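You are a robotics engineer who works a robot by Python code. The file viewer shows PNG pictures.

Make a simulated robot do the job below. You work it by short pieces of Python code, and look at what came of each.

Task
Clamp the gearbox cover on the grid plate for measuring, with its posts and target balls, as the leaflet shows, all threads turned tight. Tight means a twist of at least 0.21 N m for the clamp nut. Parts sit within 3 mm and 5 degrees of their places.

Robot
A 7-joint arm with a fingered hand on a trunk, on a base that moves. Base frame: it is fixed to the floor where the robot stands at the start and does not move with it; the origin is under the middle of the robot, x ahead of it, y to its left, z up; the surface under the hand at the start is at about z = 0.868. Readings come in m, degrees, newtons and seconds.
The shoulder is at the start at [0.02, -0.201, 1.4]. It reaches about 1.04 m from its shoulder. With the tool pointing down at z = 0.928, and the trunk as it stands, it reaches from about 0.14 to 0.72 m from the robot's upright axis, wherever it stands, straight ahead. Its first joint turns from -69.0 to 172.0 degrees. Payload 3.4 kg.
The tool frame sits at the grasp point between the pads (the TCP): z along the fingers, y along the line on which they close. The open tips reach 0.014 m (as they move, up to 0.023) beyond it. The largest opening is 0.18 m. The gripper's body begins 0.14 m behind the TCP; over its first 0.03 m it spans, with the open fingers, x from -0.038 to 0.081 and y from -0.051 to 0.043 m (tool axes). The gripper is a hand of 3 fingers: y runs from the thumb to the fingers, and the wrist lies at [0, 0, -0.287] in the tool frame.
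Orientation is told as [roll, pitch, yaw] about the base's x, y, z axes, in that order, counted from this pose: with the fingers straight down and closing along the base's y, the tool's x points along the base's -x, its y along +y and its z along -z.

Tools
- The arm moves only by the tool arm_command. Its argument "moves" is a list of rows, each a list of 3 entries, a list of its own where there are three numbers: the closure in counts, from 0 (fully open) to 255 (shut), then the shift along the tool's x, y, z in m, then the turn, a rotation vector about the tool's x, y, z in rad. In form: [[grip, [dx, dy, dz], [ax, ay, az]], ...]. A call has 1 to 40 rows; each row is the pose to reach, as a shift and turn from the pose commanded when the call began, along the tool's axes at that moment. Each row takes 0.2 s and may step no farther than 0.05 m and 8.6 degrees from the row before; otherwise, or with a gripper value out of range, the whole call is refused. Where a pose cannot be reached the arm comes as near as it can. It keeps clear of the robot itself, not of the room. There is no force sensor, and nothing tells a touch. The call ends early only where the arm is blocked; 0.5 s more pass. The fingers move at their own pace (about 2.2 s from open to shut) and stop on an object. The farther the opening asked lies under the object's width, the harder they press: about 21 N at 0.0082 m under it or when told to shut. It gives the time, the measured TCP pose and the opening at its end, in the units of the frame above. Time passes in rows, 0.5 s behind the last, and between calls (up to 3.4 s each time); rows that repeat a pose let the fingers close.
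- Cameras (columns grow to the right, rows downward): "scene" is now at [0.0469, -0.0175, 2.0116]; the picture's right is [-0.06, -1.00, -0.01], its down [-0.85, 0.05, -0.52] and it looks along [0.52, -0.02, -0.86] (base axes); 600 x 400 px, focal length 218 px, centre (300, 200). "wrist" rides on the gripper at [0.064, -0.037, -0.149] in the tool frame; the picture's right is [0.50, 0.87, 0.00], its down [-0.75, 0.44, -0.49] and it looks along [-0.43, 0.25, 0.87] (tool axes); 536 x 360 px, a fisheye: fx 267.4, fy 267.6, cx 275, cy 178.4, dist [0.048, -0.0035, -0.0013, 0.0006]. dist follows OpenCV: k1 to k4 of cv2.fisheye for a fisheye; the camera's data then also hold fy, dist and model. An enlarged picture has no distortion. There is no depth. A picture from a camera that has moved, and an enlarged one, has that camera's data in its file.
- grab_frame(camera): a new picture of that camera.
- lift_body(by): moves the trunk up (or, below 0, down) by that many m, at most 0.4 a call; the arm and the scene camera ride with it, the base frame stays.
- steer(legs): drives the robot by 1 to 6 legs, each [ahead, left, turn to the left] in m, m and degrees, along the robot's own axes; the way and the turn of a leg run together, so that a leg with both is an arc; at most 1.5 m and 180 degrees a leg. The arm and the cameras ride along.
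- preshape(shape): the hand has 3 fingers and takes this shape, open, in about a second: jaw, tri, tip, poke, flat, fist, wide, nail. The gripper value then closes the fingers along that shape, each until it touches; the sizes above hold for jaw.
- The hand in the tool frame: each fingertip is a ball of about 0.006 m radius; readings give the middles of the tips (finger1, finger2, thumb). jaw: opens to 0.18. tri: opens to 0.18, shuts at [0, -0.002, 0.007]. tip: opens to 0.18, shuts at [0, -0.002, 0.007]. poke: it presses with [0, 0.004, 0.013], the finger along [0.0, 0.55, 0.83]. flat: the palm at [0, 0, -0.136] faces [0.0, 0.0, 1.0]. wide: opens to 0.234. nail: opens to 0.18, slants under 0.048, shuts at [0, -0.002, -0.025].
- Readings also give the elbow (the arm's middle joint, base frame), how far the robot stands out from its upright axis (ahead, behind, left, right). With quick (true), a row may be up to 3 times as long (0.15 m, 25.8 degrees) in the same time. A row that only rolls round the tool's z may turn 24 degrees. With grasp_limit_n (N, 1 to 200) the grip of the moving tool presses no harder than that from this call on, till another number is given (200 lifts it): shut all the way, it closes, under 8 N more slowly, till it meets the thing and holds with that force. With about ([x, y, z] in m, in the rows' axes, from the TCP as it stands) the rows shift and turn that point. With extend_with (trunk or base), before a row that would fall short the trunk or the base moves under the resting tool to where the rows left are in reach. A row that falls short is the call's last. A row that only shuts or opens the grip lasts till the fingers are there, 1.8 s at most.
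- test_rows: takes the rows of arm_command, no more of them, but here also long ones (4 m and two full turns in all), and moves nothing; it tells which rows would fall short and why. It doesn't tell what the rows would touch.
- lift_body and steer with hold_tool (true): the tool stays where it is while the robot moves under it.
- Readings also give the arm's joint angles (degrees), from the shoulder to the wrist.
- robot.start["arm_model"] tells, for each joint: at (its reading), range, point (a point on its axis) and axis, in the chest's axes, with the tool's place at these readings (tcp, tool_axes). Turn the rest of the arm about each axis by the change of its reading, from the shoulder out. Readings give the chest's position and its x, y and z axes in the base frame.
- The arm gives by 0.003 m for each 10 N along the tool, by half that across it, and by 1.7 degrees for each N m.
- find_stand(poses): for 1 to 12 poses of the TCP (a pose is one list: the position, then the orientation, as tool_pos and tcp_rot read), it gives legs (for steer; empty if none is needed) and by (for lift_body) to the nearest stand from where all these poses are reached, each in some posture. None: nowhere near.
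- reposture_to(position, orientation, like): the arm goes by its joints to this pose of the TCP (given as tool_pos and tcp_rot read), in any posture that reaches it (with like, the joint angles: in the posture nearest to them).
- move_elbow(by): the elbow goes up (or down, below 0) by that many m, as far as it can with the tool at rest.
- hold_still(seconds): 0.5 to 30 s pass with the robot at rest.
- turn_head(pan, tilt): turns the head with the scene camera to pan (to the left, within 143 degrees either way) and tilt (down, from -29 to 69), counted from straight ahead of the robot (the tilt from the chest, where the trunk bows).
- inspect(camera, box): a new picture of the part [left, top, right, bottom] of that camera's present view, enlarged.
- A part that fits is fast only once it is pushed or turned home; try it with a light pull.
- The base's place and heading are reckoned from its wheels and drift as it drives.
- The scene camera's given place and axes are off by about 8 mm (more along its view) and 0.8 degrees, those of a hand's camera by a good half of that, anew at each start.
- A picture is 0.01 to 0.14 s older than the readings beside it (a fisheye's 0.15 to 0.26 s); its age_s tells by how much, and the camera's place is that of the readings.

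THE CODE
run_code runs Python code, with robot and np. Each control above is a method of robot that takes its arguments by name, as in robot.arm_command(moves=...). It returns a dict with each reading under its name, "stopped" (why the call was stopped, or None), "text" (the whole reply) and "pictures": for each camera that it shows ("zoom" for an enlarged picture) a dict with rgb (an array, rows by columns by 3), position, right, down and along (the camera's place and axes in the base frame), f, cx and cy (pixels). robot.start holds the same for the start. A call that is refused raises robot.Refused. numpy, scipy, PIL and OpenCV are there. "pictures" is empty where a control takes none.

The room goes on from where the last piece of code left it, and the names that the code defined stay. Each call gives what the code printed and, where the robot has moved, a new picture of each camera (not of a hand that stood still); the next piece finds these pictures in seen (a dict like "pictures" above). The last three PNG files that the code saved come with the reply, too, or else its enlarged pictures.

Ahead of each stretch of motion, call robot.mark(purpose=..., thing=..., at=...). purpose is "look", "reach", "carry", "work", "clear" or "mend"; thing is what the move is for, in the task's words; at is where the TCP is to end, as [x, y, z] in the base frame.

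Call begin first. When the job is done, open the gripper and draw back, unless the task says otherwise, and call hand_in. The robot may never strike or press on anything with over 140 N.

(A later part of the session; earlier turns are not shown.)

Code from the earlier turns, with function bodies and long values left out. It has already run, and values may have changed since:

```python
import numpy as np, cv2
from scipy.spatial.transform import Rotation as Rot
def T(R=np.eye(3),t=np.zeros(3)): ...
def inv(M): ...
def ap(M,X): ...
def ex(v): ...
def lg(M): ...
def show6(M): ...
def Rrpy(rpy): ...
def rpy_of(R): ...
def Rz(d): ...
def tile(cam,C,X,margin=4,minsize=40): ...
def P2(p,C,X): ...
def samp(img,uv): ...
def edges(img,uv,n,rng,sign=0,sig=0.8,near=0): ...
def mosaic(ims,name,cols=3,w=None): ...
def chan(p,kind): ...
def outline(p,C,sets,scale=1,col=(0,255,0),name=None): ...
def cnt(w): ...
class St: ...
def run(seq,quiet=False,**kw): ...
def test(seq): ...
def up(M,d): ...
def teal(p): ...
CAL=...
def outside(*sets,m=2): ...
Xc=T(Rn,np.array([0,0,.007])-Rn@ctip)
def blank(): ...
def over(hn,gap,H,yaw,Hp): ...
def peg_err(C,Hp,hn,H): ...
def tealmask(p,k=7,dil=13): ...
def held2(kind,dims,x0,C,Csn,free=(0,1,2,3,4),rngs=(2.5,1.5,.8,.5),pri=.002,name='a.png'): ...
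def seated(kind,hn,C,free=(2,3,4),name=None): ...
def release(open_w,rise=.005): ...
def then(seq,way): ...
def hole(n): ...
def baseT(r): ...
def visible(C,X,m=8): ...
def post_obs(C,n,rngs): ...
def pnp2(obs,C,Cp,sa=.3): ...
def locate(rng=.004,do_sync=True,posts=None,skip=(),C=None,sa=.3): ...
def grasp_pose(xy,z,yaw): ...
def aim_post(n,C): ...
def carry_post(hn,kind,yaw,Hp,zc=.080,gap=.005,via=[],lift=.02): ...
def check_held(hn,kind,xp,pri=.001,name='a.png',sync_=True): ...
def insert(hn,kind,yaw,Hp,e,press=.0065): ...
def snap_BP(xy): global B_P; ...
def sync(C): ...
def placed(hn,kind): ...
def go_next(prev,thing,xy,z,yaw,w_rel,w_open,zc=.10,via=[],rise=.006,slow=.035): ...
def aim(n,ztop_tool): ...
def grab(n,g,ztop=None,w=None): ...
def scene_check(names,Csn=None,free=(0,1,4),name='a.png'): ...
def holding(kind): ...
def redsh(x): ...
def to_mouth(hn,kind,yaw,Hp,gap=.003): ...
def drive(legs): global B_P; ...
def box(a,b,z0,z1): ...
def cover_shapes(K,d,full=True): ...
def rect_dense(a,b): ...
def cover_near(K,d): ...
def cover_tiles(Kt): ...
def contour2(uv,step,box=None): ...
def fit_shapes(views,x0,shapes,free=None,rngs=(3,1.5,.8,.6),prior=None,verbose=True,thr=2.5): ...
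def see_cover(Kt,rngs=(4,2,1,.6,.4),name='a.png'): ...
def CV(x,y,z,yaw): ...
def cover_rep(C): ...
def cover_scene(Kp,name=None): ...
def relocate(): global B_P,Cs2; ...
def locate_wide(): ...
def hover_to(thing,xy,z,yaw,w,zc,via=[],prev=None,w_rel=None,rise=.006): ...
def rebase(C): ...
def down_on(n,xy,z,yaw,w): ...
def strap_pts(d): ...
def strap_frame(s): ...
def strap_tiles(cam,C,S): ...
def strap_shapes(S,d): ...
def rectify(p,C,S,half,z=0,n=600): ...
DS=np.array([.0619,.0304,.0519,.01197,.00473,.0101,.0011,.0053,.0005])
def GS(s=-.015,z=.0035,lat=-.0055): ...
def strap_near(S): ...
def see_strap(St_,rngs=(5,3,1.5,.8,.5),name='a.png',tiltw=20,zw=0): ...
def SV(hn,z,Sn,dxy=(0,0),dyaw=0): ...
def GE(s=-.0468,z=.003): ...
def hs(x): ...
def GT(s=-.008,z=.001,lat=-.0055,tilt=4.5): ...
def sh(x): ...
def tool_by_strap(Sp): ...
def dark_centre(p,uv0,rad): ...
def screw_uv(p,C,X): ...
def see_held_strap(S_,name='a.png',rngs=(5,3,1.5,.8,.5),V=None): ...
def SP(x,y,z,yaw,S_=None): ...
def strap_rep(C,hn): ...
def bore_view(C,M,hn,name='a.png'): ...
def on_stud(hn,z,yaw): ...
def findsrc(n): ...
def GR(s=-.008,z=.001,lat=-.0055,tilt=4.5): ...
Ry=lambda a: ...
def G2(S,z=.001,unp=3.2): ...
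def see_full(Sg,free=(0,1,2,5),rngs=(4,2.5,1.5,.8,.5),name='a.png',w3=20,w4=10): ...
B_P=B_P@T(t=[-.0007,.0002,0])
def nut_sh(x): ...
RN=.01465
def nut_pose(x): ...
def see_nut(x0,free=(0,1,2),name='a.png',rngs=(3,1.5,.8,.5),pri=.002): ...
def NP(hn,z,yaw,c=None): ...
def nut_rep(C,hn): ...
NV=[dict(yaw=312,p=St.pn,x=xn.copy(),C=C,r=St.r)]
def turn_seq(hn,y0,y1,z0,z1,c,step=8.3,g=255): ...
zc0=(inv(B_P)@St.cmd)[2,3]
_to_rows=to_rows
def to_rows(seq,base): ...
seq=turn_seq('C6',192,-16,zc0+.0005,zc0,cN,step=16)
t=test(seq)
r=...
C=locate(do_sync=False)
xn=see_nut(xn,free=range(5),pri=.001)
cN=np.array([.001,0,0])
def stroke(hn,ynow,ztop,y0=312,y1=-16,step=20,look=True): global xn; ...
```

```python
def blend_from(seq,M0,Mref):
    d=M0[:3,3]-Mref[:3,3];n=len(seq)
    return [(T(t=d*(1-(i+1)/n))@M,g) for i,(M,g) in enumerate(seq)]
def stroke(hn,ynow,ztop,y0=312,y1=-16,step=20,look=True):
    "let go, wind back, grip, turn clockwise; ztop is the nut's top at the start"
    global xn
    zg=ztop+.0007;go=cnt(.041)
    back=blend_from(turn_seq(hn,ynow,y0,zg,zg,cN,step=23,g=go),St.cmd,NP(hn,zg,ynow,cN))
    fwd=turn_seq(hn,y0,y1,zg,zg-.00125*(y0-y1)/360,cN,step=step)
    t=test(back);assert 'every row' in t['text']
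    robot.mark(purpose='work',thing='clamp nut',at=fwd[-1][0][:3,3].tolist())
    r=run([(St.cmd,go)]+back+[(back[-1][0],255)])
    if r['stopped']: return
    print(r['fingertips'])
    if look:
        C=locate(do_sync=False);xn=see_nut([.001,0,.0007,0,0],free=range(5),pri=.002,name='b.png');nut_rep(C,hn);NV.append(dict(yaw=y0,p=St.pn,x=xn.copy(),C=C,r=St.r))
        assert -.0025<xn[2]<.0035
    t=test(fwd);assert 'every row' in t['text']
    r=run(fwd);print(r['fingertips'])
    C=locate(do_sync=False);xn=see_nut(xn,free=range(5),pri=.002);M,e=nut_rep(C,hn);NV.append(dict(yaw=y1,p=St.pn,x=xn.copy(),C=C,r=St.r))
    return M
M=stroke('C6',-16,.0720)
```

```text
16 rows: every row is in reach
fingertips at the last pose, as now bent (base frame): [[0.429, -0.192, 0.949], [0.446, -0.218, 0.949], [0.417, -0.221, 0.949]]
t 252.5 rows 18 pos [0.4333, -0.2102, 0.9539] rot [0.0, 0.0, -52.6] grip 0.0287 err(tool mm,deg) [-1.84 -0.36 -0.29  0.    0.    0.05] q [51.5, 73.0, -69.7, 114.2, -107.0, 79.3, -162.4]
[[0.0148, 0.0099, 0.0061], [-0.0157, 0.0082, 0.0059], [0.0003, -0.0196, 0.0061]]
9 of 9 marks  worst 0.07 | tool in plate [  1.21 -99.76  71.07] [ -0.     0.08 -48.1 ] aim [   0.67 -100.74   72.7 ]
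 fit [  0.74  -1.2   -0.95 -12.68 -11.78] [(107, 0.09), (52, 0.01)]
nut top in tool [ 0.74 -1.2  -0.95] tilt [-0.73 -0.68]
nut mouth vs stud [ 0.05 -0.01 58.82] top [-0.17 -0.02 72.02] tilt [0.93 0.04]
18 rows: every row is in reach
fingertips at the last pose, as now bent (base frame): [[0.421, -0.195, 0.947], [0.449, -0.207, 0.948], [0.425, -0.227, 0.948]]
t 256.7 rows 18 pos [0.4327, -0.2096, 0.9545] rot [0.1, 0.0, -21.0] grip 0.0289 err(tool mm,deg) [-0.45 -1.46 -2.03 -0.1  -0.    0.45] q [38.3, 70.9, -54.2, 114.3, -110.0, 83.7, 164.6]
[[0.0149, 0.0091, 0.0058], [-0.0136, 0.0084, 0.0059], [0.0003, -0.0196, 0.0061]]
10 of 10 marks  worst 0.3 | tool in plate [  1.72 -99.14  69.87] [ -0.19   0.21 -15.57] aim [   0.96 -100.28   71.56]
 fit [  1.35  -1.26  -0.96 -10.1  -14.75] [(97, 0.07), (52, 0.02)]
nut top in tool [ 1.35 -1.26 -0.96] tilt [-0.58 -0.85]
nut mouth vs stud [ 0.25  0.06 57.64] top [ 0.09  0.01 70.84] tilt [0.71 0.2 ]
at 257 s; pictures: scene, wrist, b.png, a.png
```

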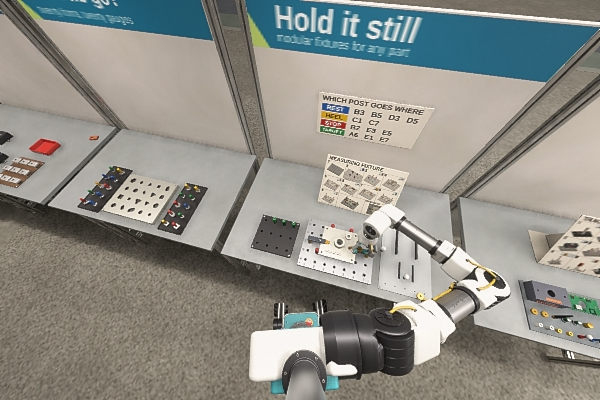

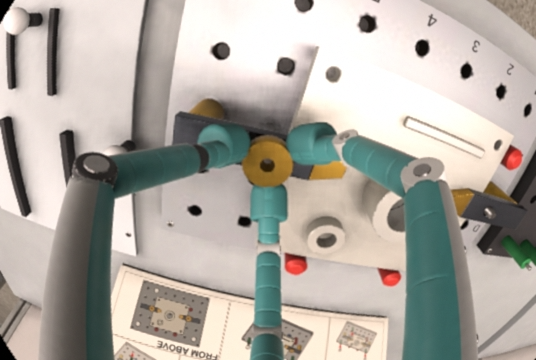

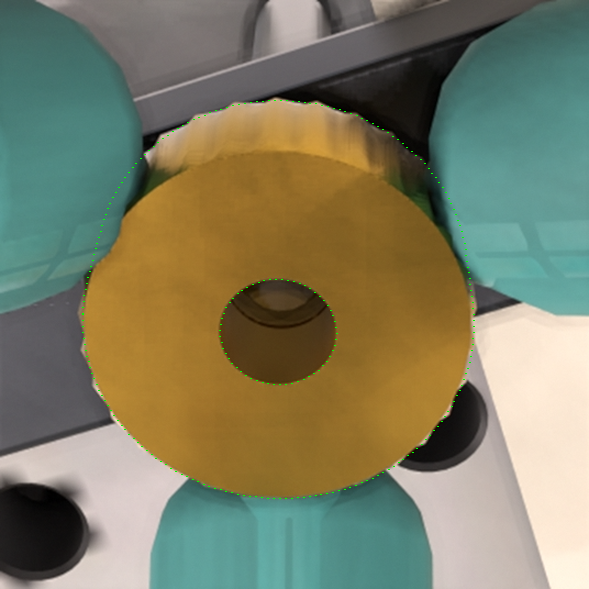

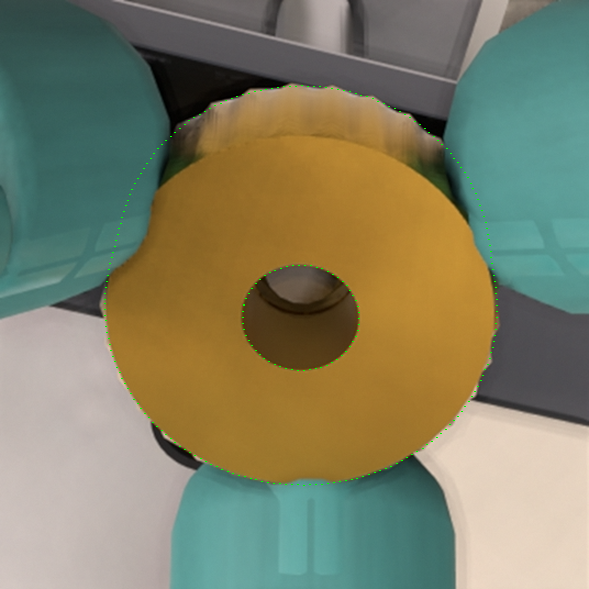

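```python
B_P=B_P@T(t=[-.0005,-.0008,.001])
M=stroke('C6',-16,M[2,3])
```

```text
16 rows: every row is in reach
fingertips at the last pose, as now bent (base frame): [[0.429, -0.193, 0.949], [0.446, -0.217, 0.949], [0.416, -0.222, 0.949]]
t 262.7 rows 18 pos [0.4308, -0.2103, 0.9542] rot [-0.3, 0.0, -52.6] grip 0.0268 err(tool mm,deg) [-0.14 -1.5  -0.75  0.3   0.    0.05] q [51.3, 73.0, -69.3, 114.3, -107.0, 79.8, -162.3]
[[0.0164, 0.008, 0.0061], [-0.016, 0.0092, 0.0055], [-0.0001, -0.017, 0.0057]]
9 of 9 marks  worst 0.06 | tool in plate [  -0.26 -100.52   71.45] [ -0.23   0.04 -48.1 ] aim [   0.67 -100.74   71.54]
 fit [  0.32   0.41   0.53 -13.49 -12.59] [(101, 0.08), (52, 0.01)]
nut top in tool [0.32 0.41 0.53] tilt [-0.77 -0.72]
nut mouth vs stud [ 0.02 -0.04 57.72] top [-0.18 -0.   70.92] tilt [ 0.86 -0.15]
18 rows: every row is in reach
fingertips at the last pose, as now bent (base frame): [[0.419, -0.197, 0.948], [0.449, -0.208, 0.948], [0.425, -0.226, 0.948]]
t 266.9 rows 18 pos [0.4302, -0.2126, 0.9542] rot [-0.2, 0.3, -20.6] grip 0.0269 err(tool mm,deg) [ 0.58 -4.24 -1.89  0.2   0.3   0.05] q [38.4, 71.3, -53.8, 114.5, -109.2, 84.2, 164.1]
[[0.015, 0.0091, 0.0061], [-0.0163, 0.0096, 0.0067], [-0.0005, -0.0162, 0.0056]]
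9 of 9 marks  worst 0.04 | tool in plate [  -0.32 -101.8    70.26] [ -0.15   0.27 -15.21] aim [   0.96 -100.28   70.4 ]
 fit [  0.35   1.72   0.52 -11.26 -19.52] [(96, 0.08), (52, 0.02)]
nut top in tool [0.35 1.72 0.52] tilt [-0.65 -1.12]
nut mouth vs stud [ 0.02  0.01 56.53] top [-0.2  -0.05 69.73] tilt [0.94 0.25]
at 267 s; pictures: scene, wrist, b.png, a.png
```

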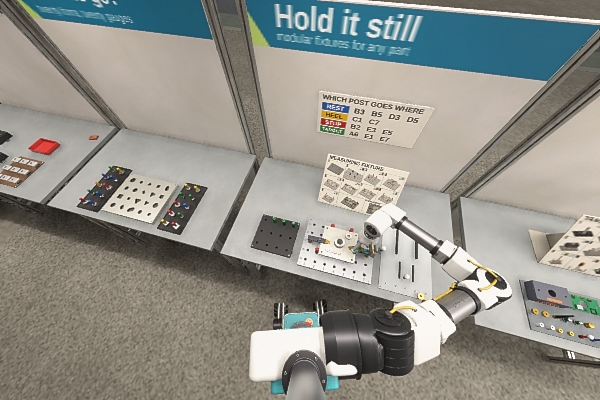

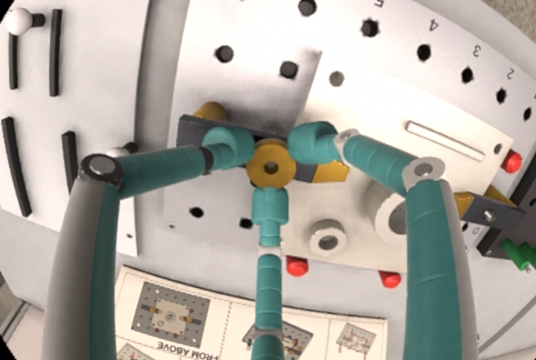

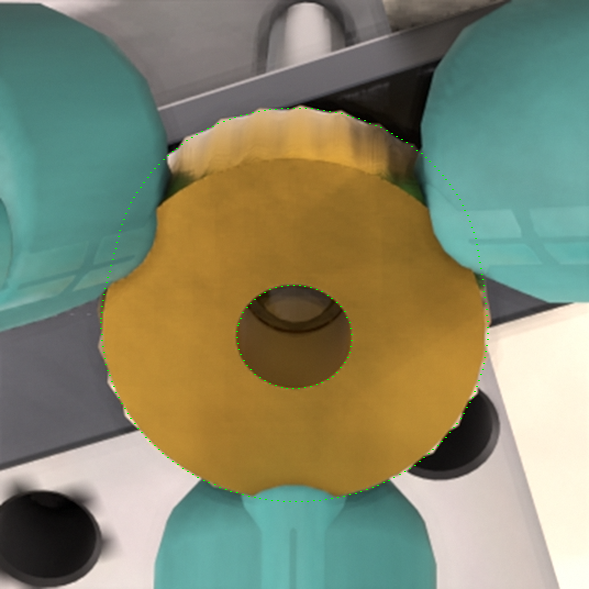

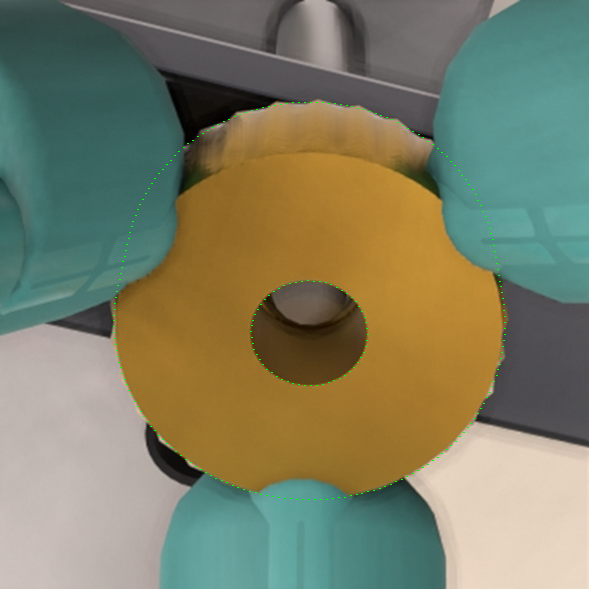

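```python
B_P=B_P@T(t=[.0003,.0004,0])
M=stroke('C6',-16,M[2,3])
def knurl(p,x,show=False):
    "radius of the nut's lower rim against angle, on the side that faces the camera"
    Mn=nut_pose(x);a=np.arange(-62,2.1,.5);d=np.c_[np.cos(np.radians(a)),np.sin(np.radians(a)),0*a]
    q=P2(p,Xc,ap(Mn,d*RN+[0,0,.010]));q2=P2(p,Xc,ap(Mn,d*(RN+.001)+[0,0,.010]));n=q2-q;s=np.linalg.norm(n,axis=1);n/=s[:,None]
    o,b=edges(chan(p,'col'),q,n,8,sign=1,sig=1.);return a,o/s
ims=[]
for v in NV:
    a,o=knurl(v['p'],v['x']);o=o-np.polyval(np.polyfit(a,o,2),a)
    pw=[abs((o*np.exp(-1j*np.radians(a)*k)).mean()) for k in range(18,42)];k=18+int(np.argmax(pw))
    print(v['yaw'],k,round(max(pw),3),[round(np.degrees(np.angle((o*np.exp(1j*np.radians(a)*kk)).mean()))/kk,1) for kk in(24,30,32,36)])
```

```text
16 rows: every row is in reach
fingertips at the last pose, as now bent (base frame): [[0.429, -0.193, 0.948], [0.449, -0.217, 0.948], [0.419, -0.22, 0.948]]
t 272.7 rows 18 pos [0.431, -0.2115, 0.9526] rot [-0.1, 0.1, -52.7] grip 0.0234 err(tool mm,deg) [-1.31 -2.56 -0.26  0.1   0.1   0.15] q [50.7, 73.0, -69.0, 114.2, -107.3, 79.4, -162.4]
[[0.0159, 0.0093, 0.0075], [-0.016, 0.0096, 0.0083], [-0.0004, -0.017, 0.0061]]
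9 of 9 marks  worst 0.02 | tool in plate [   0.21 -100.92   69.8 ] [ -0.12   0.03 -48.21] aim [   0.67 -100.74   70.43]
 fit [  1.03   0.34  -0.13 -12.59 -13.86] [(99, 0.08), (52, 0.01)]
nut top in tool [ 1.03  0.34 -0.13] tilt [-0.72 -0.79]
nut mouth vs stud [-0.    0.04 56.73] top [-0.23  0.08 69.92] tilt [ 0.96 -0.17]
18 rows: every row is in reach
fingertips at the last pose, as now bent (base frame): [[0.42, -0.196, 0.946], [0.45, -0.207, 0.945], [0.426, -0.226, 0.946]]
t 277.0 rows 18 pos [0.4314, -0.2126, 0.9528] rot [-0.3, 0.2, -21.1] grip 0.0234 err(tool mm,deg) [-0.37 -4.28 -1.6   0.3   0.2   0.55] q [38.3, 70.9, -53.9, 114.3, -109.6, 84.4, 164.4]
[[0.0153, 0.0095, 0.0066], [-0.0152, 0.0083, 0.0066], [0.0002, -0.0156, 0.0064]]
9 of 9 marks  worst 0.03 | tool in plate [   0.47 -101.07   68.81] [ -0.27   0.33 -16.13] aim [   0.96 -100.28   69.29]
 fit [  0.85   0.82   0.11 -16.25 -14.6 ] [(95, 0.07), (52, 0.02)]
nut top in tool [0.85 0.82 0.11] tilt [-0.93 -0.84]
nut mouth vs stud [ 0.03  0.07 55.5 ] top [-0.12 -0.05 68.7 ] tilt [0.67 0.5 ]
312 30 0.068 [np.float64(1.7), np.float64(0.3), np.float64(-1.6), np.float64(-0.7)]
192 30 0.068 [np.float64(-1.5), np.float64(-0.1), np.float64(-2.0), np.float64(-0.8)]
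-16 30 0.068 [np.float64(-0.8), np.float64(1.8), np.float64(-0.1), np.float64(1.7)]
312 30 0.068 [np.float64(6.8), np.float64(5.6), np.float64(3.4), np.float64(4.8)]
-16 30 0.069 [np.float64(5.5), np.float64(3.8), np.float64(1.7), np.float64(2.9)]
312 30 0.067 [np.float64(6.7), np.float64(-3.8), np.float64(-5.3), np.float64(-3.8)]
-16 30 0.068 [np.float64(5.4), np.float64(-2.8), np.float64(-4.5), np.float64(-2.4)]
312 30 0.069 [np.float64(1.0), np.float64(1.1), np.float64(-0.7), np.float64(0.3)]
-16 30 0.07 [np.float64(-0.3), np.float64(1.8), np.float64(-0.2), np.float64(1.6)]
at 277 s; pictures: scene, wrist, b.png, a.png
```

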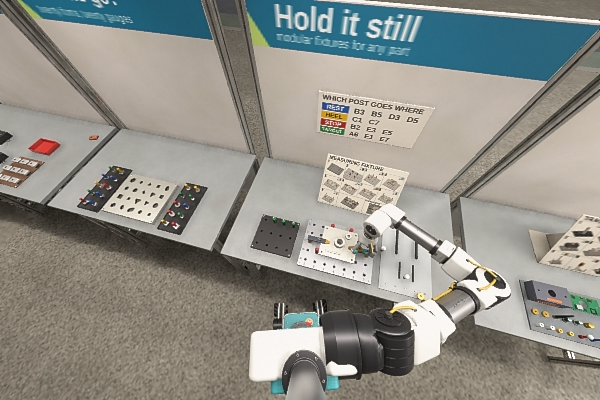

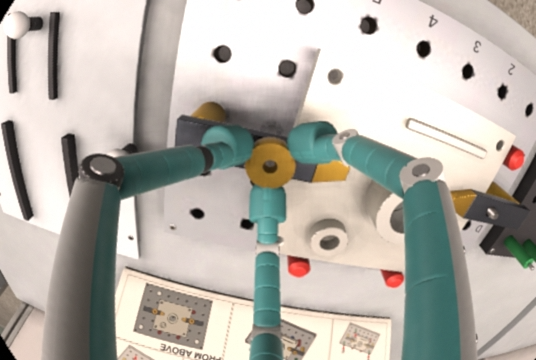

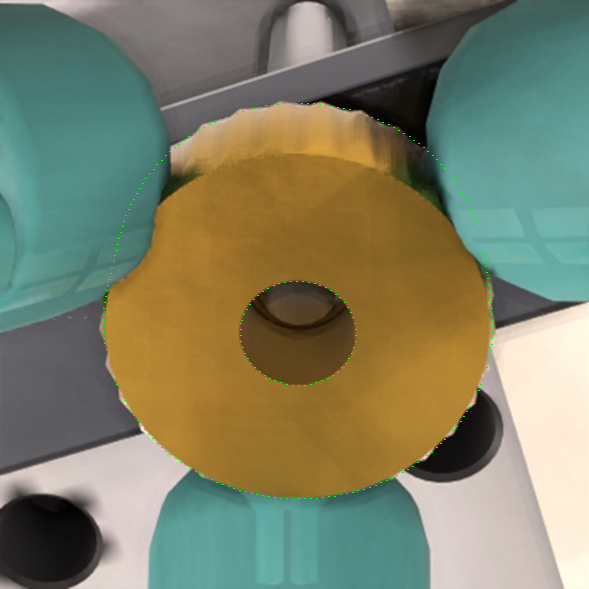

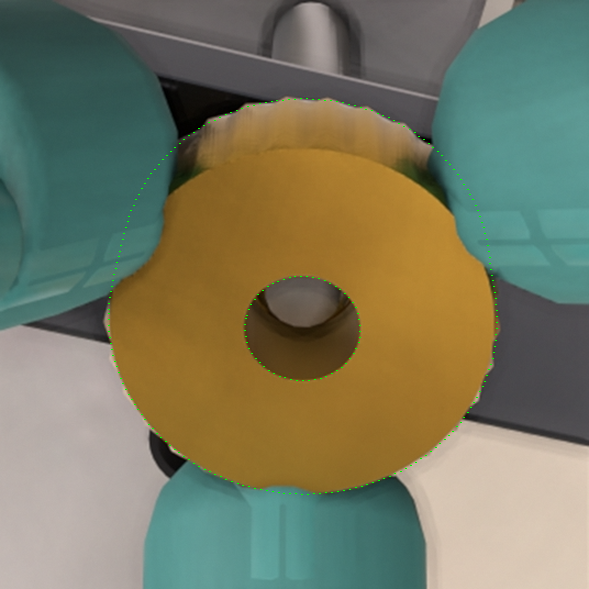

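```python
def phase(p,x):
    a,o=knurl(p,x);o=o-np.polyval(np.polyfit(a,o,2),a);z=(o*np.exp(1j*np.radians(a)*30)).mean();return np.degrees(np.angle(z))/30,abs(z)
def defl(r,x):
    ft=np.array(r['fingertips'])[:,:2]-x[:2];return (np.degrees(np.arctan2(ft[:,1],ft[:,0]))-[30,150,-90]).round(1)
def watch(hn,yaw,name='a.png'):
    global xn
    import io,contextlib
    with contextlib.redirect_stdout(io.StringIO()):
        C=locate(do_sync=False);xn=see_nut(xn,free=range(5),pri=.002,name=name)
    ph,amp=phase(St.pn,xn);Mt=C@inv(Xc) if C is not None else inv(B_P)@St.cmd;M=Mt@nut_pose(xn);d=defl(St.r,xn)
    print('yaw',yaw,'seen',rpy_of(Mt[:3,:3])[2].round(2),'top',((M[:3,3]-hole(hn))*1e3).round(2),'in tool',(xn[:3]*1e3).round(2),'knurl',round(ph,1),round(amp,3),'fingers',d,d.mean().round(1),'w',St.r['grip_width'])
    NV.append(dict(yaw=yaw,p=St.pn,x=xn.copy(),C=C,r=St.r,ph=ph,d=d.mean(),z=M[2,3]));return NV[-1]
def regrip(hn,ynow,ztop,y0=312):
    global xn
    zg=ztop+.0004;go=cnt(.041)
    back=blend_from(turn_seq(hn,ynow,y0,zg,zg,cN,step=23,g=go),St.cmd,NP(hn,zg,ynow,cN))
    t=test(back);assert 'every row' in t['text']
    robot.mark(purpose='work',thing='clamp nut',at=back[-1][0][:3,3].tolist())
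    run([(St.cmd,go)]+back+[(back[-1][0],255)],quiet=True);xn=np.array([.001,0,.0004,0,0]);return watch(hn,y0,'b.png'),zg
def feel(hn,y,zg,ref,dy=56,yend=-16):
    while y>yend:
        y1=max(yend,y-dy);z1=zg-.00125*(y-y1)/360
        r=run(turn_seq(hn,y,y1,zg,z1,cN,step=14),quiet=True);y,zg=y1,z1;v=watch(hn,y)
        dp=(v['ph']-ref['ph']+6)%12-6
        if r['stopped'] or abs(dp)>2.8 or abs(v['d']-ref['d'])>3.5 or v['z']-ref['z']+.00125*(ref['yaw']-y)/360>.00025: print('resistance',round(dp,1));break
    return y,zg
ref,zg=regrip('C6',-16,.0686)
y,zg=feel('C6',312,zg,ref)
```

```text
16 rows: every row is in reach
fingertips at the last pose, as now bent (base frame): [[0.43, -0.192, 0.946], [0.447, -0.218, 0.946], [0.418, -0.22, 0.946]]
yaw 312 seen -48.18 top [-0.21  0.   68.64] in tool [-0.35  1.02  0.4 ] knurl -5.8 0.068 fingers [-5.   6.5  1.8] 1.1 w 0.024
yaw 256 seen -103.82 top [-0.09  0.07 68.4 ] in tool [0.34 1.65 0.39] knurl 2.7 0.063 fingers [-4.   4.  -1.1] -0.4 w 0.024
resistance -3.5
at 285 s; pictures: scene, wrist, b.png, a.png
```

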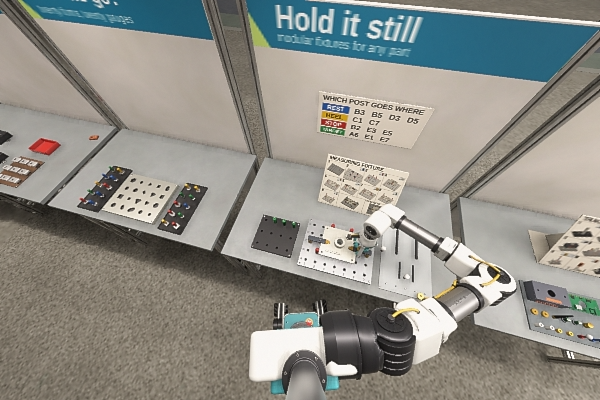

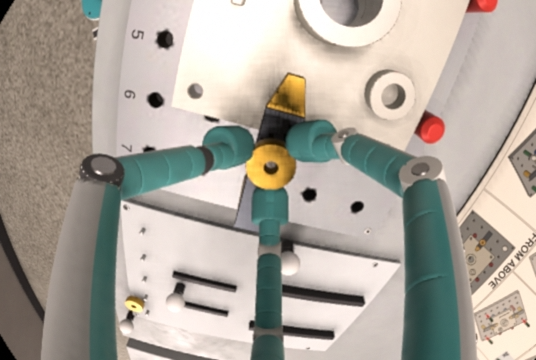

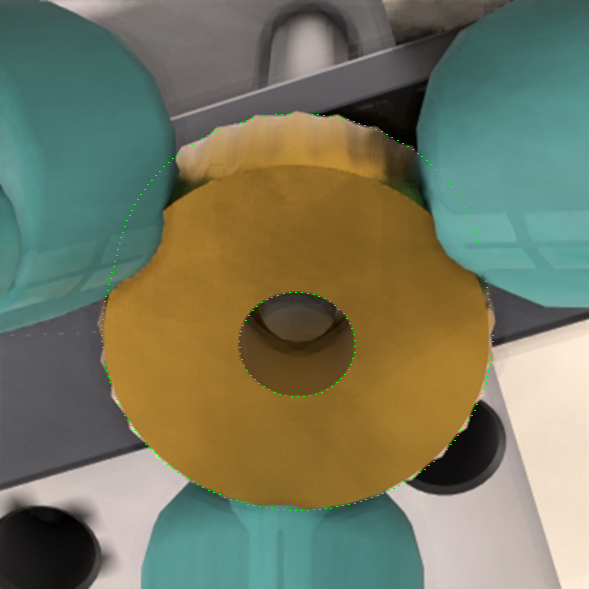

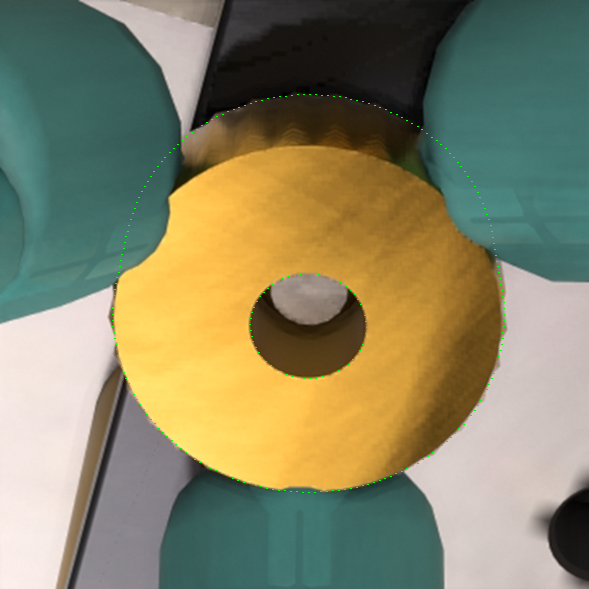

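```python
y,zg=feel('C6',y,zg,NV[-1])
```

```text
yaw 200 seen -159.36 top [ 0.13  0.14 68.27] in tool [0.63 2.23 0.17] knurl 2.6 0.064 fingers [-5.3  5.5 -2. ] -0.6 w 0.0241
yaw 144 seen 144.81 top [ 0.16 -0.01 68.12] in tool [1.06 1.85 0.3 ] knurl -1.8 0.066 fingers [-7.4  0.1 -2.5] -3.3 w 0.0242
resistance -4.5
at 288 s; pictures: scene, wrist, a.png
```

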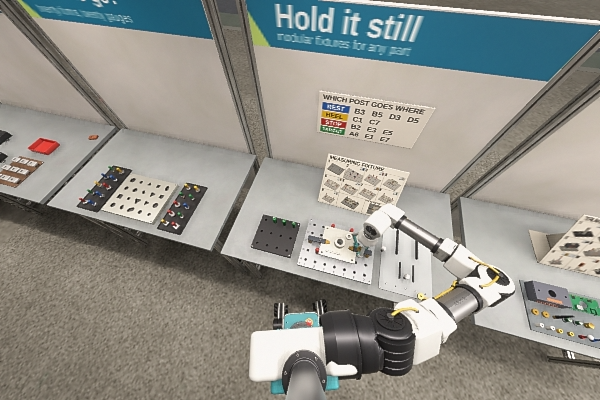

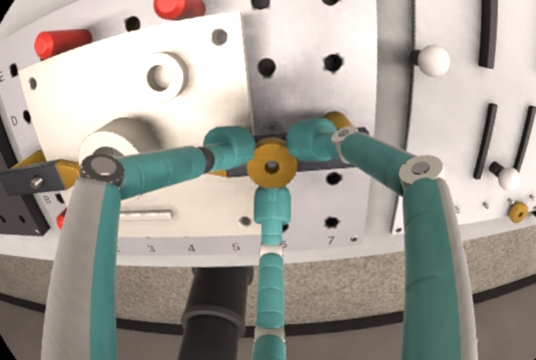

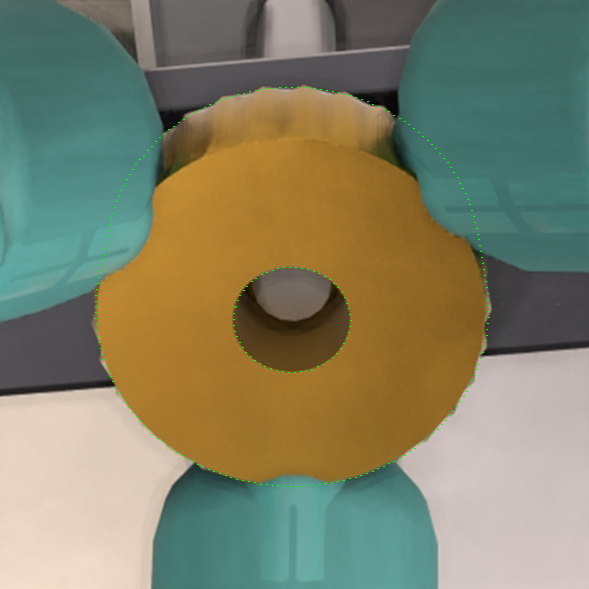

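```python
def nudge(hn,y,zg,dy,name='a.png'):
    y1=y-dy;r=run(turn_seq(hn,y,y1,zg,zg,cN,step=8),quiet=True);v0=NV[-1];v=watch(hn,y1,name);print('   knurl change',round((v['ph']-v0['ph']+9)%12-9,1),'of',dy);return y1
y=nudge('C6',y,zg,8,'b.png');y=nudge('C6',y,zg,8)
```

```text
yaw 136 seen 136.17 top [ 0.23 -0.09 68.27] in tool [0.86 1.67 0.01] knurl -1.4 0.065 fingers [-7.1  2.9 -1.8] -2.0 w 0.0245
   knurl change 0.4 of 8
yaw 128 seen 128.14 top [ 0.25 -0.15 68.38] in tool [ 0.7   1.28 -0.07] knurl -0.8 0.068 fingers [-6.1  2.1 -1.3] -1.8 w 0.0254
   knurl change 0.6 of 8
at 290 s; pictures: scene, wrist, b.png, a.png
```

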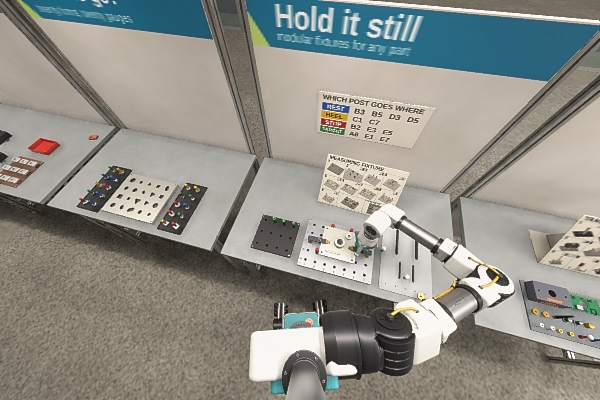

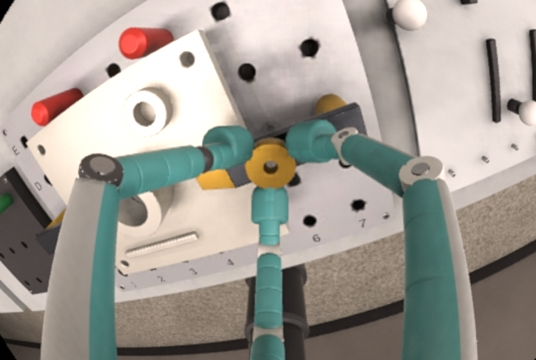

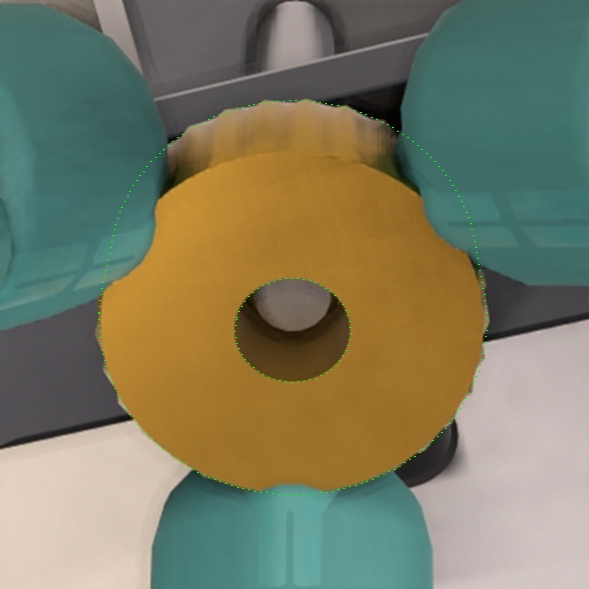

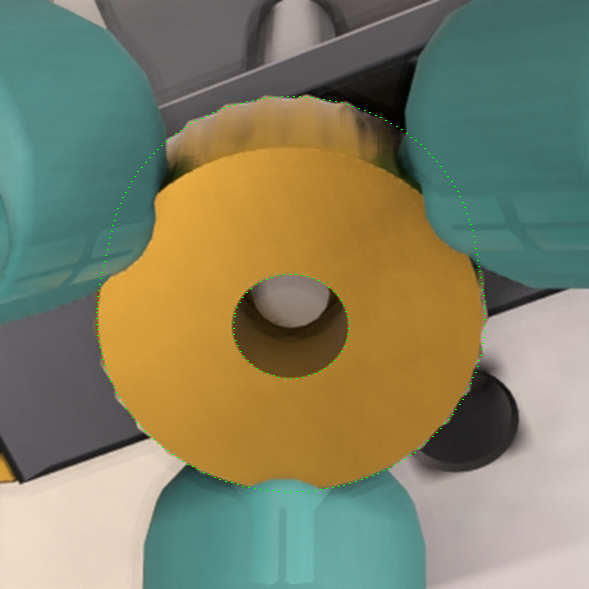

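```python
def strap_yaw(hn,C,cam='wrist',name=None):
    S=T(Rz(90 if hn=='C6' else -90),[*hole(hn)[:2],.0541]);V=[]
    for a,b in((-.066,-.024),(.020,.056)):
        X=ap(S,np.array([[x,y,z] for x in(a,b) for y in(-.017,.017) for z in(0,-.010)]))
        if visible(C,X.mean(0),4) or cam=='scene': V.append((tealmask(tile(cam,C,X),7,21),C))
    sh=lambda x:strap_shapes(S@ex(x),DS)
    x=fit_shapes(V,np.zeros(6),sh,free=[0,1,5],rngs=(3,1.5,.8,.5),thr=1.5,verbose=False);print('   strap',hn,show6(S@ex(x)))
    if name: mosaic([outline(p,c,sh(x)) for p,c in V],name,cols=2,w=450)
    return S@ex(x)
strap_yaw('C6',NV[-1]['C'],name='c.png')
y,zg=feel('C6',y,zg,NV[-1],dy=41)
```

```text
strap C6 [  0.05 -99.63  54.1    0.     0.    90.43]
yaw 87 seen 87.16 top [ 0.02  0.12 67.36] in tool [-2.14  1.43  0.49] knurl -0.9 0.078 fingers [-29.4 -14.8   8.1] -12.0 w 0.0241
resistance -0.1
at 291 s; pictures: scene, wrist, c.png, a.png
```

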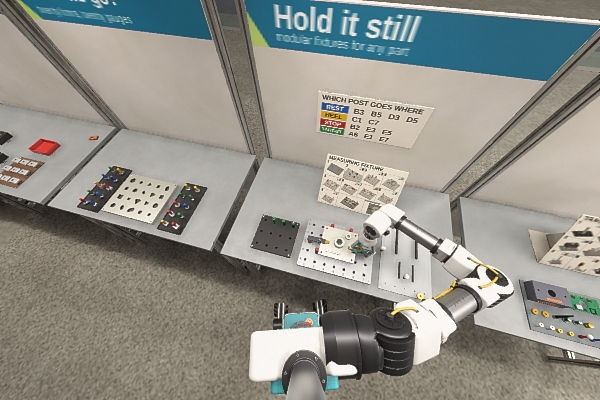

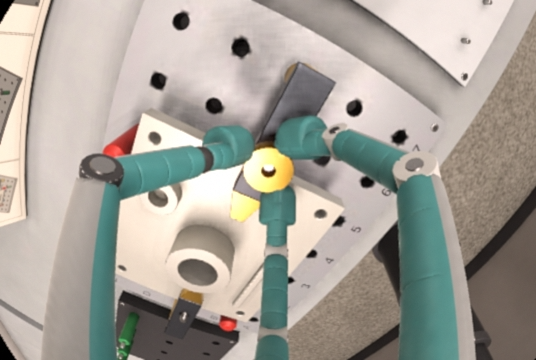

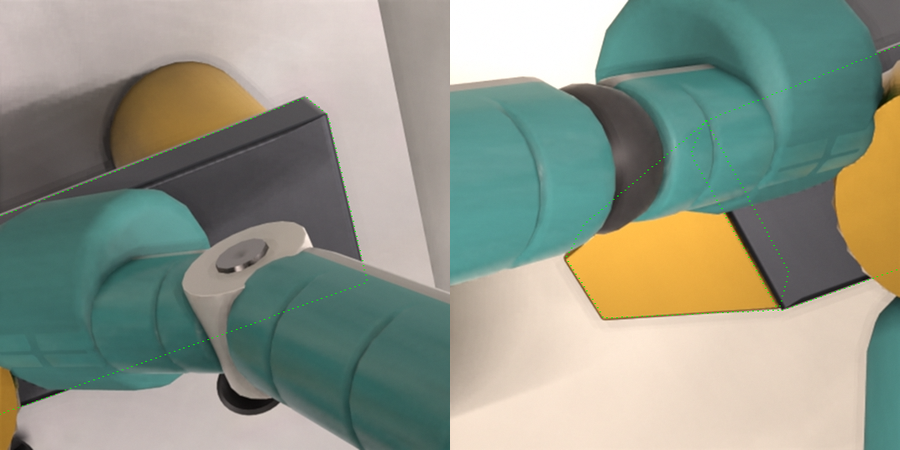

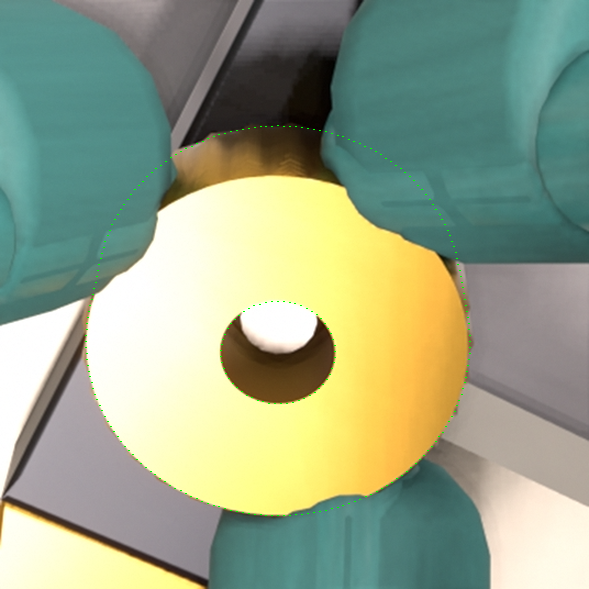

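```python
print(St.r['fingertips'],St.r['tool_pos'],St.r['tcp_rot'])
v=watch('C6',y,'b.png')
y=nudge('C6',y,zg,8);print(St.r['fingertips'])
strap_yaw('C6',NV[-1]['C'],name='c.png')
```

```text
[[0.0147, 0.0016, 0.0053], [-0.0147, 0.0139, 0.0071], [0.0003, -0.0158, 0.006]] [0.4332, -0.2141, 0.9517] [-0.2, 0.3, 82.6]
yaw 87 seen 87.16 top [ 0.02  0.19 67.19] in tool [-2.22  1.44  0.66] knurl -1.5 0.062 fingers [-29.4 -15.    8.3] -12.0 w 0.0241
yaw 79 seen 79.43 top [-0.1   0.24 67.08] in tool [-2.13  1.15  0.63] knurl 1.8 0.036 fingers [-34.5 -15.4   8.2] -13.9 w 0.0236
   knurl change -8.7 of 8
[[0.0152, -0.0002, 0.0061], [-0.0147, 0.0139, 0.0071], [0.0003, -0.0158, 0.006]]
   strap C6 [ -0.02 -99.69  54.1    0.     0.    89.84]
at 292 s; pictures: scene, wrist, b.png, a.png, c.png
```

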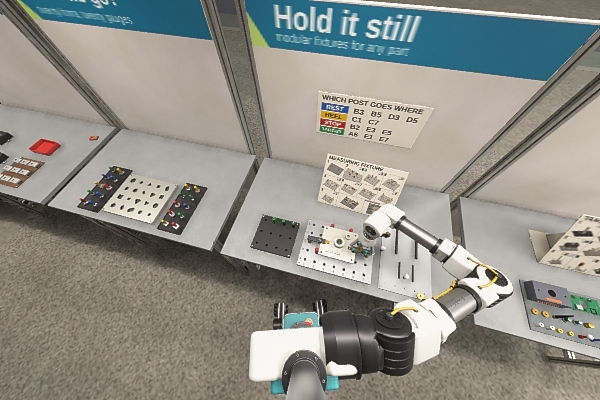

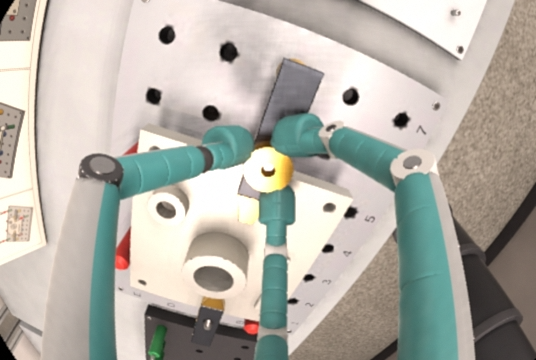

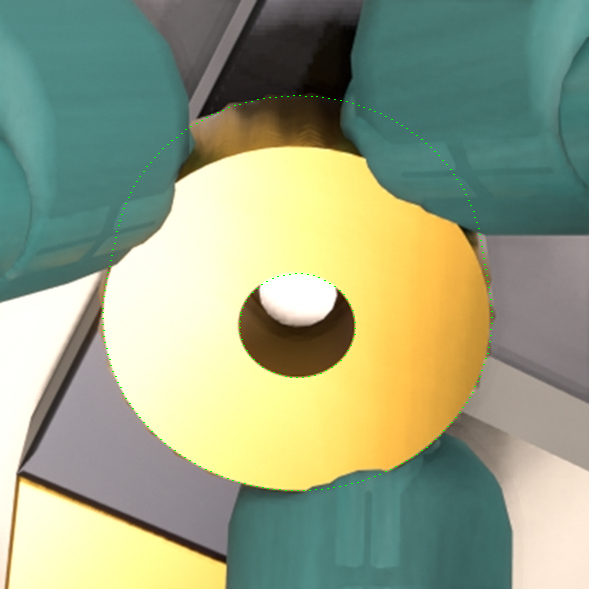

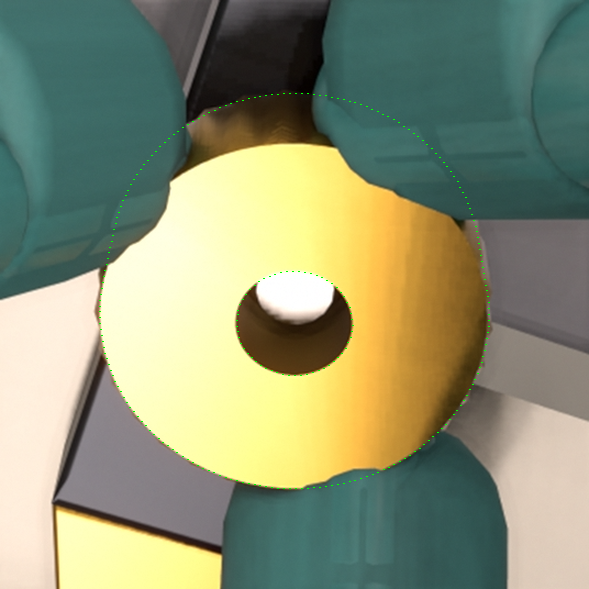

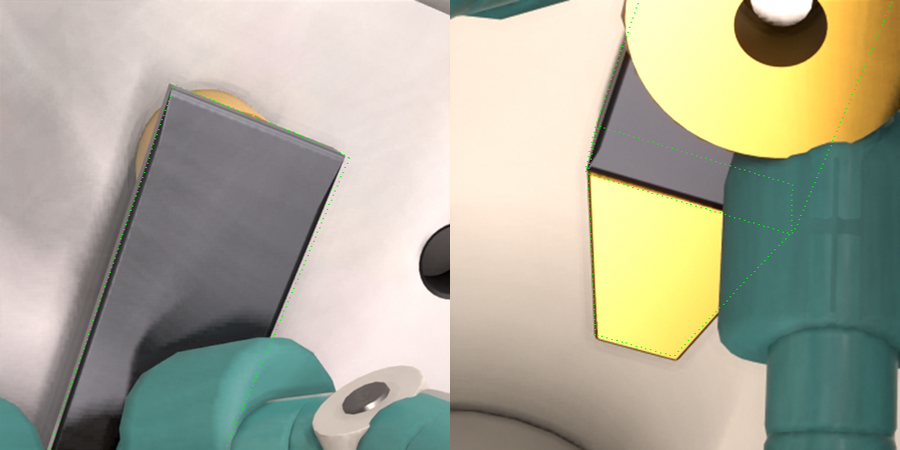

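```python
def tool_now(n=4):
    import io,contextlib
    out=[]
    for i in range(n):
        with contextlib.redirect_stdout(io.StringIO()): C=locate(do_sync=False,sa=3.)
        Mt=C@inv(Xc);out.append(np.r_[Mt[:3,3]*1e3,rpy_of(Mt[:3,:3])])
    out=np.array(out);print('tool',out.mean(0).round(3),'sd',out.std(0).round(3),len(CAL[-1]['obs']),St.r['tcp_rot'],St.r['joint angles']);return out.mean(0),C
a,_=tool_now()
robot.mark(purpose='clear',thing='clamp nut',at=up(St.cmd,.04)[:3,3].tolist())
r=run([(St.cmd,cnt(.044))]);print(r['fingertips'])
b,C=tool_now();print('spring-back',(b-a).round(2))
v=watch('C6',y)
```

```text
tool [   0.671 -102.052   67.728   -0.074    0.394   79.429] sd [0.001 0.    0.    0.    0.    0.   ] 9 [-0.1, 0.3, 74.8] [43.0, 71.7, -59.8, 114.4, -109.2, 82.6, 69.6]
t 293.8 rows 1 pos [0.431, -0.2084, 0.9521] rot [0.1, 0.0, 74.5] grip 0.0467 err(tool mm,deg) [ 1.45  0.52 -1.92 -0.1   0.   -0.05] q [43.0, 71.5, -59.7, 114.4, -109.0, 82.4, 69.9]
[[0.0251, 0.0133, 0.0066], [-0.0246, 0.0148, 0.0066], [-0.0001, -0.0278, 0.0067]]
tool [ -0.712 -95.915  68.889   0.097   0.167  79.029] sd [0.001 0.    0.    0.    0.    0.   ] 9 [0.1, 0.0, 74.5] [43.0, 71.5, -59.7, 114.4, -109.0, 82.4, 69.9]
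spring-back [-1.38  6.14  1.16  0.17 -0.23 -0.4 ]
yaw 79 seen 79.03 top [ 1.12 -1.53 81.16] in tool [  5.17  -2.88 -12.26] knurl -6.0 0.002 fingers [  9.1  -0.7 -12. ] -1.2 w 0.0467
at 294 s; pictures: scene, wrist, a.png
```

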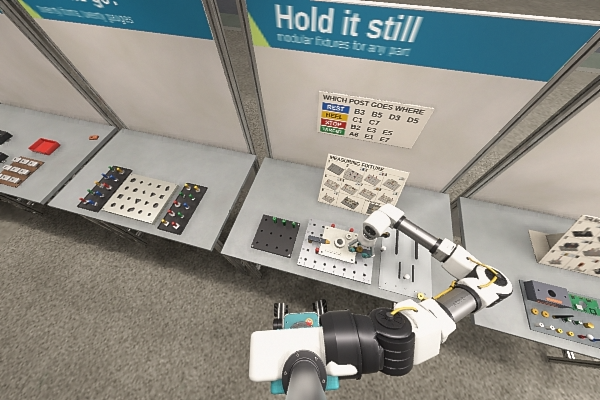

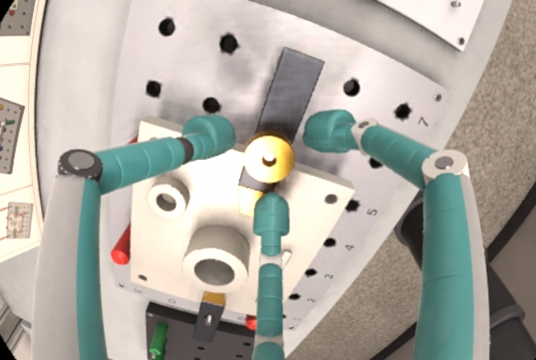

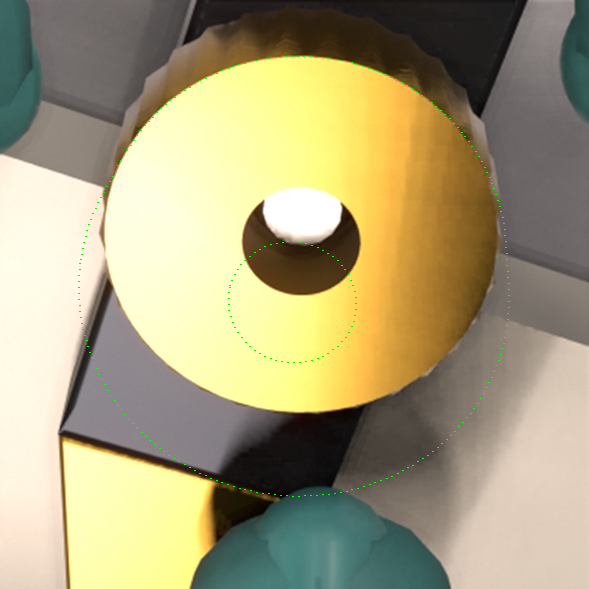

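```python
AM=robot.start['arm_model'];print({k:(v if k!='joints' else None) for k,v in AM.items()} if isinstance(AM,dict) else AM)
print(AM['joints'] if 'joints' in AM else '')
print([k for k in St.r.keys()])
blank()
```

```text
{'at': [17.68, 101.49, -13.88, 92.63, -79.2, 93.48, 89.78], 'range': [[-66.0, 170.0], [-23.0, 147.0], [-147.0, 147.0], [2.0, 144.0], [-164.0, 164.0], [-115.0, 115.0], [-172.0, 172.0]], 'point': [[0.0181, -0.1168, 0.0014], [0.0181, -0.1917, 0.0019], [0.0111, -0.3047, 0.0245], [0.0267, -0.5698, 0.0797], [0.1397, -0.6016, 0.0933], [0.3809, -0.5358, 0.1078], [0.3811, -0.5365, 0.0528]], 'axis': [[0.0, -1.0, 0.0066], [-0.9524, -0.002, -0.305], [-0.0608, -0.9787, 0.1962], [-0.0617, 0.1999, 0.9779], [0.998, -0.0023, 0.0634], [0.0031, 0.9999, -0.0126], [0.0027, -0.0126, -0.9999]], 'slides': [False, False, False, False, False, False, False], 'tcp': [0.3817, -0.5394, -0.1794], 'tool_axes': [[-1.0, -0.0008, -0.0027], [-0.0007, 0.9999, -0.0126], [0.0027, -0.0126, -0.9999]]}

['stopped', 'text', 'time', 'tool_pos', 'tcp_rot', 'grip_width', 'shape', 'fingertips', 'joint angles', 'elbow', "joints allow a turn about the tool's z of", 'trunk travel left (down, up)', 'robot x, y, heading', 'stands out', 'chest position', 'chest axes', 'head pan, tilt', 'pictures']
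at 294 s; pictures: a.png
```

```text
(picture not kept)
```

```python
def fk(q):
    M=np.eye(4)
    for qi,a0,p,ax in zip(q,AM['at'],AM['point'],AM['axis']):
        R=Rot.from_rotvec(np.radians(qi-a0)*np.array(ax)/np.linalg.norm(ax)).as_matrix();M=M@T(R,np.array(p)-R@p)
    return M@T(Rot.from_matrix(np.array(AM['tool_axes']).T).as_matrix(),AM['tcp'])
def jac(q):
    M=fk(q);return np.array([lg(inv(M)@fk(np.array(q)+.01*np.eye(7)[i]))/.01 for i in range(7)]).T
def dq_from(a,b,qa,qb):
    Ma=T(Rrpy(a[3:]),a[:3]/1e3);Mb=T(Rrpy(b[3:]),b[:3]/1e3);dx=lg(inv(Ma)@Mb);J=jac(qa);dq0=np.array(qb)-qa
    W=np.r_[[1/.0002]*3,[1/np.radians(.04)]*3]
    A=np.vstack([J*W[:,None],np.eye(7)/.05]);bb=np.r_[dx*W,dq0/.05];s=np.linalg.lstsq(A,bb,rcond=None)[0]
    print('dx',show6(ex(dx)),'by readings',show6(ex(J@dq0)),'dq',s.round(2));return s
s=dq_from(a,b,[43.0, 71.7, -59.8, 114.4, -109.2, 82.6, 69.6],[43.0, 71.5, -59.7, 114.4, -109.0, 82.4, 69.9])
for v in NV[-12:]:
    Mt=v['C']@inv(Xc);print(v['yaw'],v['r']['joint angles'],round(v['r']['joint angles'][6]+v['yaw'],1),(Mt[:3,3]*1e3).round(1),rpy_of(Mt[:3,:3]).round(2))
blank()
```

```text
dx [-5.77  2.48 -1.2  -0.17 -0.23  0.4 ] by readings [-3.52  0.72 -0.54 -0.11 -0.45  0.21] dq [ 0.04 -0.36  0.1   0.07  0.26 -0.06  0.52]
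312 [50.7, 73.0, -69.0, 114.2, -107.3, 79.4, -162.4] 149.6 [   0.2 -100.9   69.8] [ -0.12   0.03 -48.21]
-16 [38.3, 70.9, -53.9, 114.3, -109.6, 84.4, 164.4] 148.4 [   0.5 -101.1   68.8] [ -0.27   0.33 -16.13]
312 [52.1, 73.0, -70.7, 114.2, -107.1, 79.1, -162.1] 149.9 [  -1.2 -100.4   69. ] [ -0.29   0.01 -48.18]
256 [48.9, 72.7, -67.1, 114.1, -107.4, 79.8, -106.8] 149.2 [ -1.8 -99.9  68.8] [  -0.31   -0.07 -103.82]
200 [48.7, 72.8, -66.5, 114.6, -107.8, 80.0, -50.3] 149.7 [ -1.2 -98.   68.4] [  -0.03   -0.01 -159.36]
144 [45.5, 72.3, -62.6, 114.4, -108.3, 81.3, 5.2] 149.2 [  0.4 -97.9  68.4] [ -0.04   0.06 144.81]
136 [45.0, 72.1, -62.1, 114.6, -108.7, 81.6, 13.4] 149.4 [  0.8 -98.3  68.3] [  0.23   0.06 136.17]
128 [44.5, 72.2, -61.5, 114.6, -108.6, 81.7, 21.0] 149.0 [  0.8 -98.8  68.3] [  0.01   0.13 128.14]
87 [43.5, 71.9, -60.3, 114.5, -109.2, 82.2, 62.0] 149.0 [   1.3 -102.1   67.9] [-0.13  0.31 87.16]
87 [43.5, 71.9, -60.3, 114.5, -109.2, 82.2, 62.0] 149.0 [   1.3 -102.1   67.9] [-0.13  0.31 87.16]
79 [43.0, 71.7, -59.8, 114.4, -109.2, 82.6, 69.6] 148.6 [   0.6 -102.1   67.7] [-0.09  0.38 79.43]
79 [43.0, 71.5, -59.7, 114.4, -109.0, 82.4, 69.9] 148.9 [ -0.7 -95.9  68.9] [ 0.08  0.15 79.03]
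at 294 s; pictures: a.png
```

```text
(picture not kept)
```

```python
b2,C=tool_now(1);print('aim',show6(inv(B_P)@St.cmd)[:3])
xn=np.r_[ap(Xc@inv(C),[0,-.1,.0681]),0,0];v=watch('C6',y)
def phase_all(p,x,lo=-125,hi=65):
    "knurl angle in the tool frame, from all of the lower rim that can be seen"
    Mn=nut_pose(x);a=np.arange(lo,hi,.5);d=np.c_[np.cos(np.radians(a)),np.sin(np.radians(a)),0*a]
    q=P2(p,Xc,ap(Mn,d*RN+[0,0,.010]));q2=P2(p,Xc,ap(Mn,d*(RN+.001)+[0,0,.010]));n=q2-q;s=np.linalg.norm(n,axis=1);n/=s[:,None]
    o,b=edges(chan(p,'col'),q,n,8,sign=1,sig=1.);o=o/s;w=np.minimum(b/np.percentile(b,70),1)**2*(samp(p['mask'].astype(float),q)<.01)
    from scipy.ndimage import gaussian_filter1d as g1
    o=np.clip(o-g1(o*w,14)/(g1(w,14)+1e-6),-.2,.2);z=(w*o*np.exp(1j*np.radians(a)*30)).sum()/w.sum();return np.degrees(np.angle(z))/30,abs(z)
for v in NV[-13:]:
    ph,am=phase_all(v['p'],v['x'],-95,35);yw=rpy_of((v['C']@inv(Xc))[:3,:3])[2];print(v['yaw'],round(ph,1),round(am,3),'nut angle mod 12:',round((yw-ph)%12,1))
```

```text
tool [ -0.713 -95.915  68.889   0.097   0.167  79.029] sd [0. 0. 0. 0. 0. 0.] 9 [0.1, 0.0, 74.5] [43.0, 71.5, -59.7, 114.4, -109.0, 82.4, 69.9]
aim [  0.19 -99.02  68.27]
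yaw 79 seen 79.03 top [ 0.1   0.05 67.68] in tool [ 3.78 -1.59  1.22] knurl 2.8 0.067 fingers [ 4.9 -0.  -8.4] -1.2 w 0.0467
312 1.1 0.07 nut angle mod 12: 10.7
-16 1.7 0.072 nut angle mod 12: 6.2
312 -5.8 0.068 nut angle mod 12: 5.6
256 2.7 0.066 nut angle mod 12: 1.4
200 2.6 0.06 nut angle mod 12: 6.0
144 -1.8 0.069 nut angle mod 12: 2.6
136 -1.4 0.068 nut angle mod 12: 5.5
128 -0.7 0.07 nut angle mod 12: 8.9
87 -1.1 0.064 nut angle mod 12: 4.3
87 -1.2 0.062 nut angle mod 12: 4.3
79 4.0 0.064 nut angle mod 12: 3.4
79 -5.3 0.001 nut angle mod 12: 0.3
79 2.5 0.081 nut angle mod 12: 4.5
at 294 s; pictures: a.png
```

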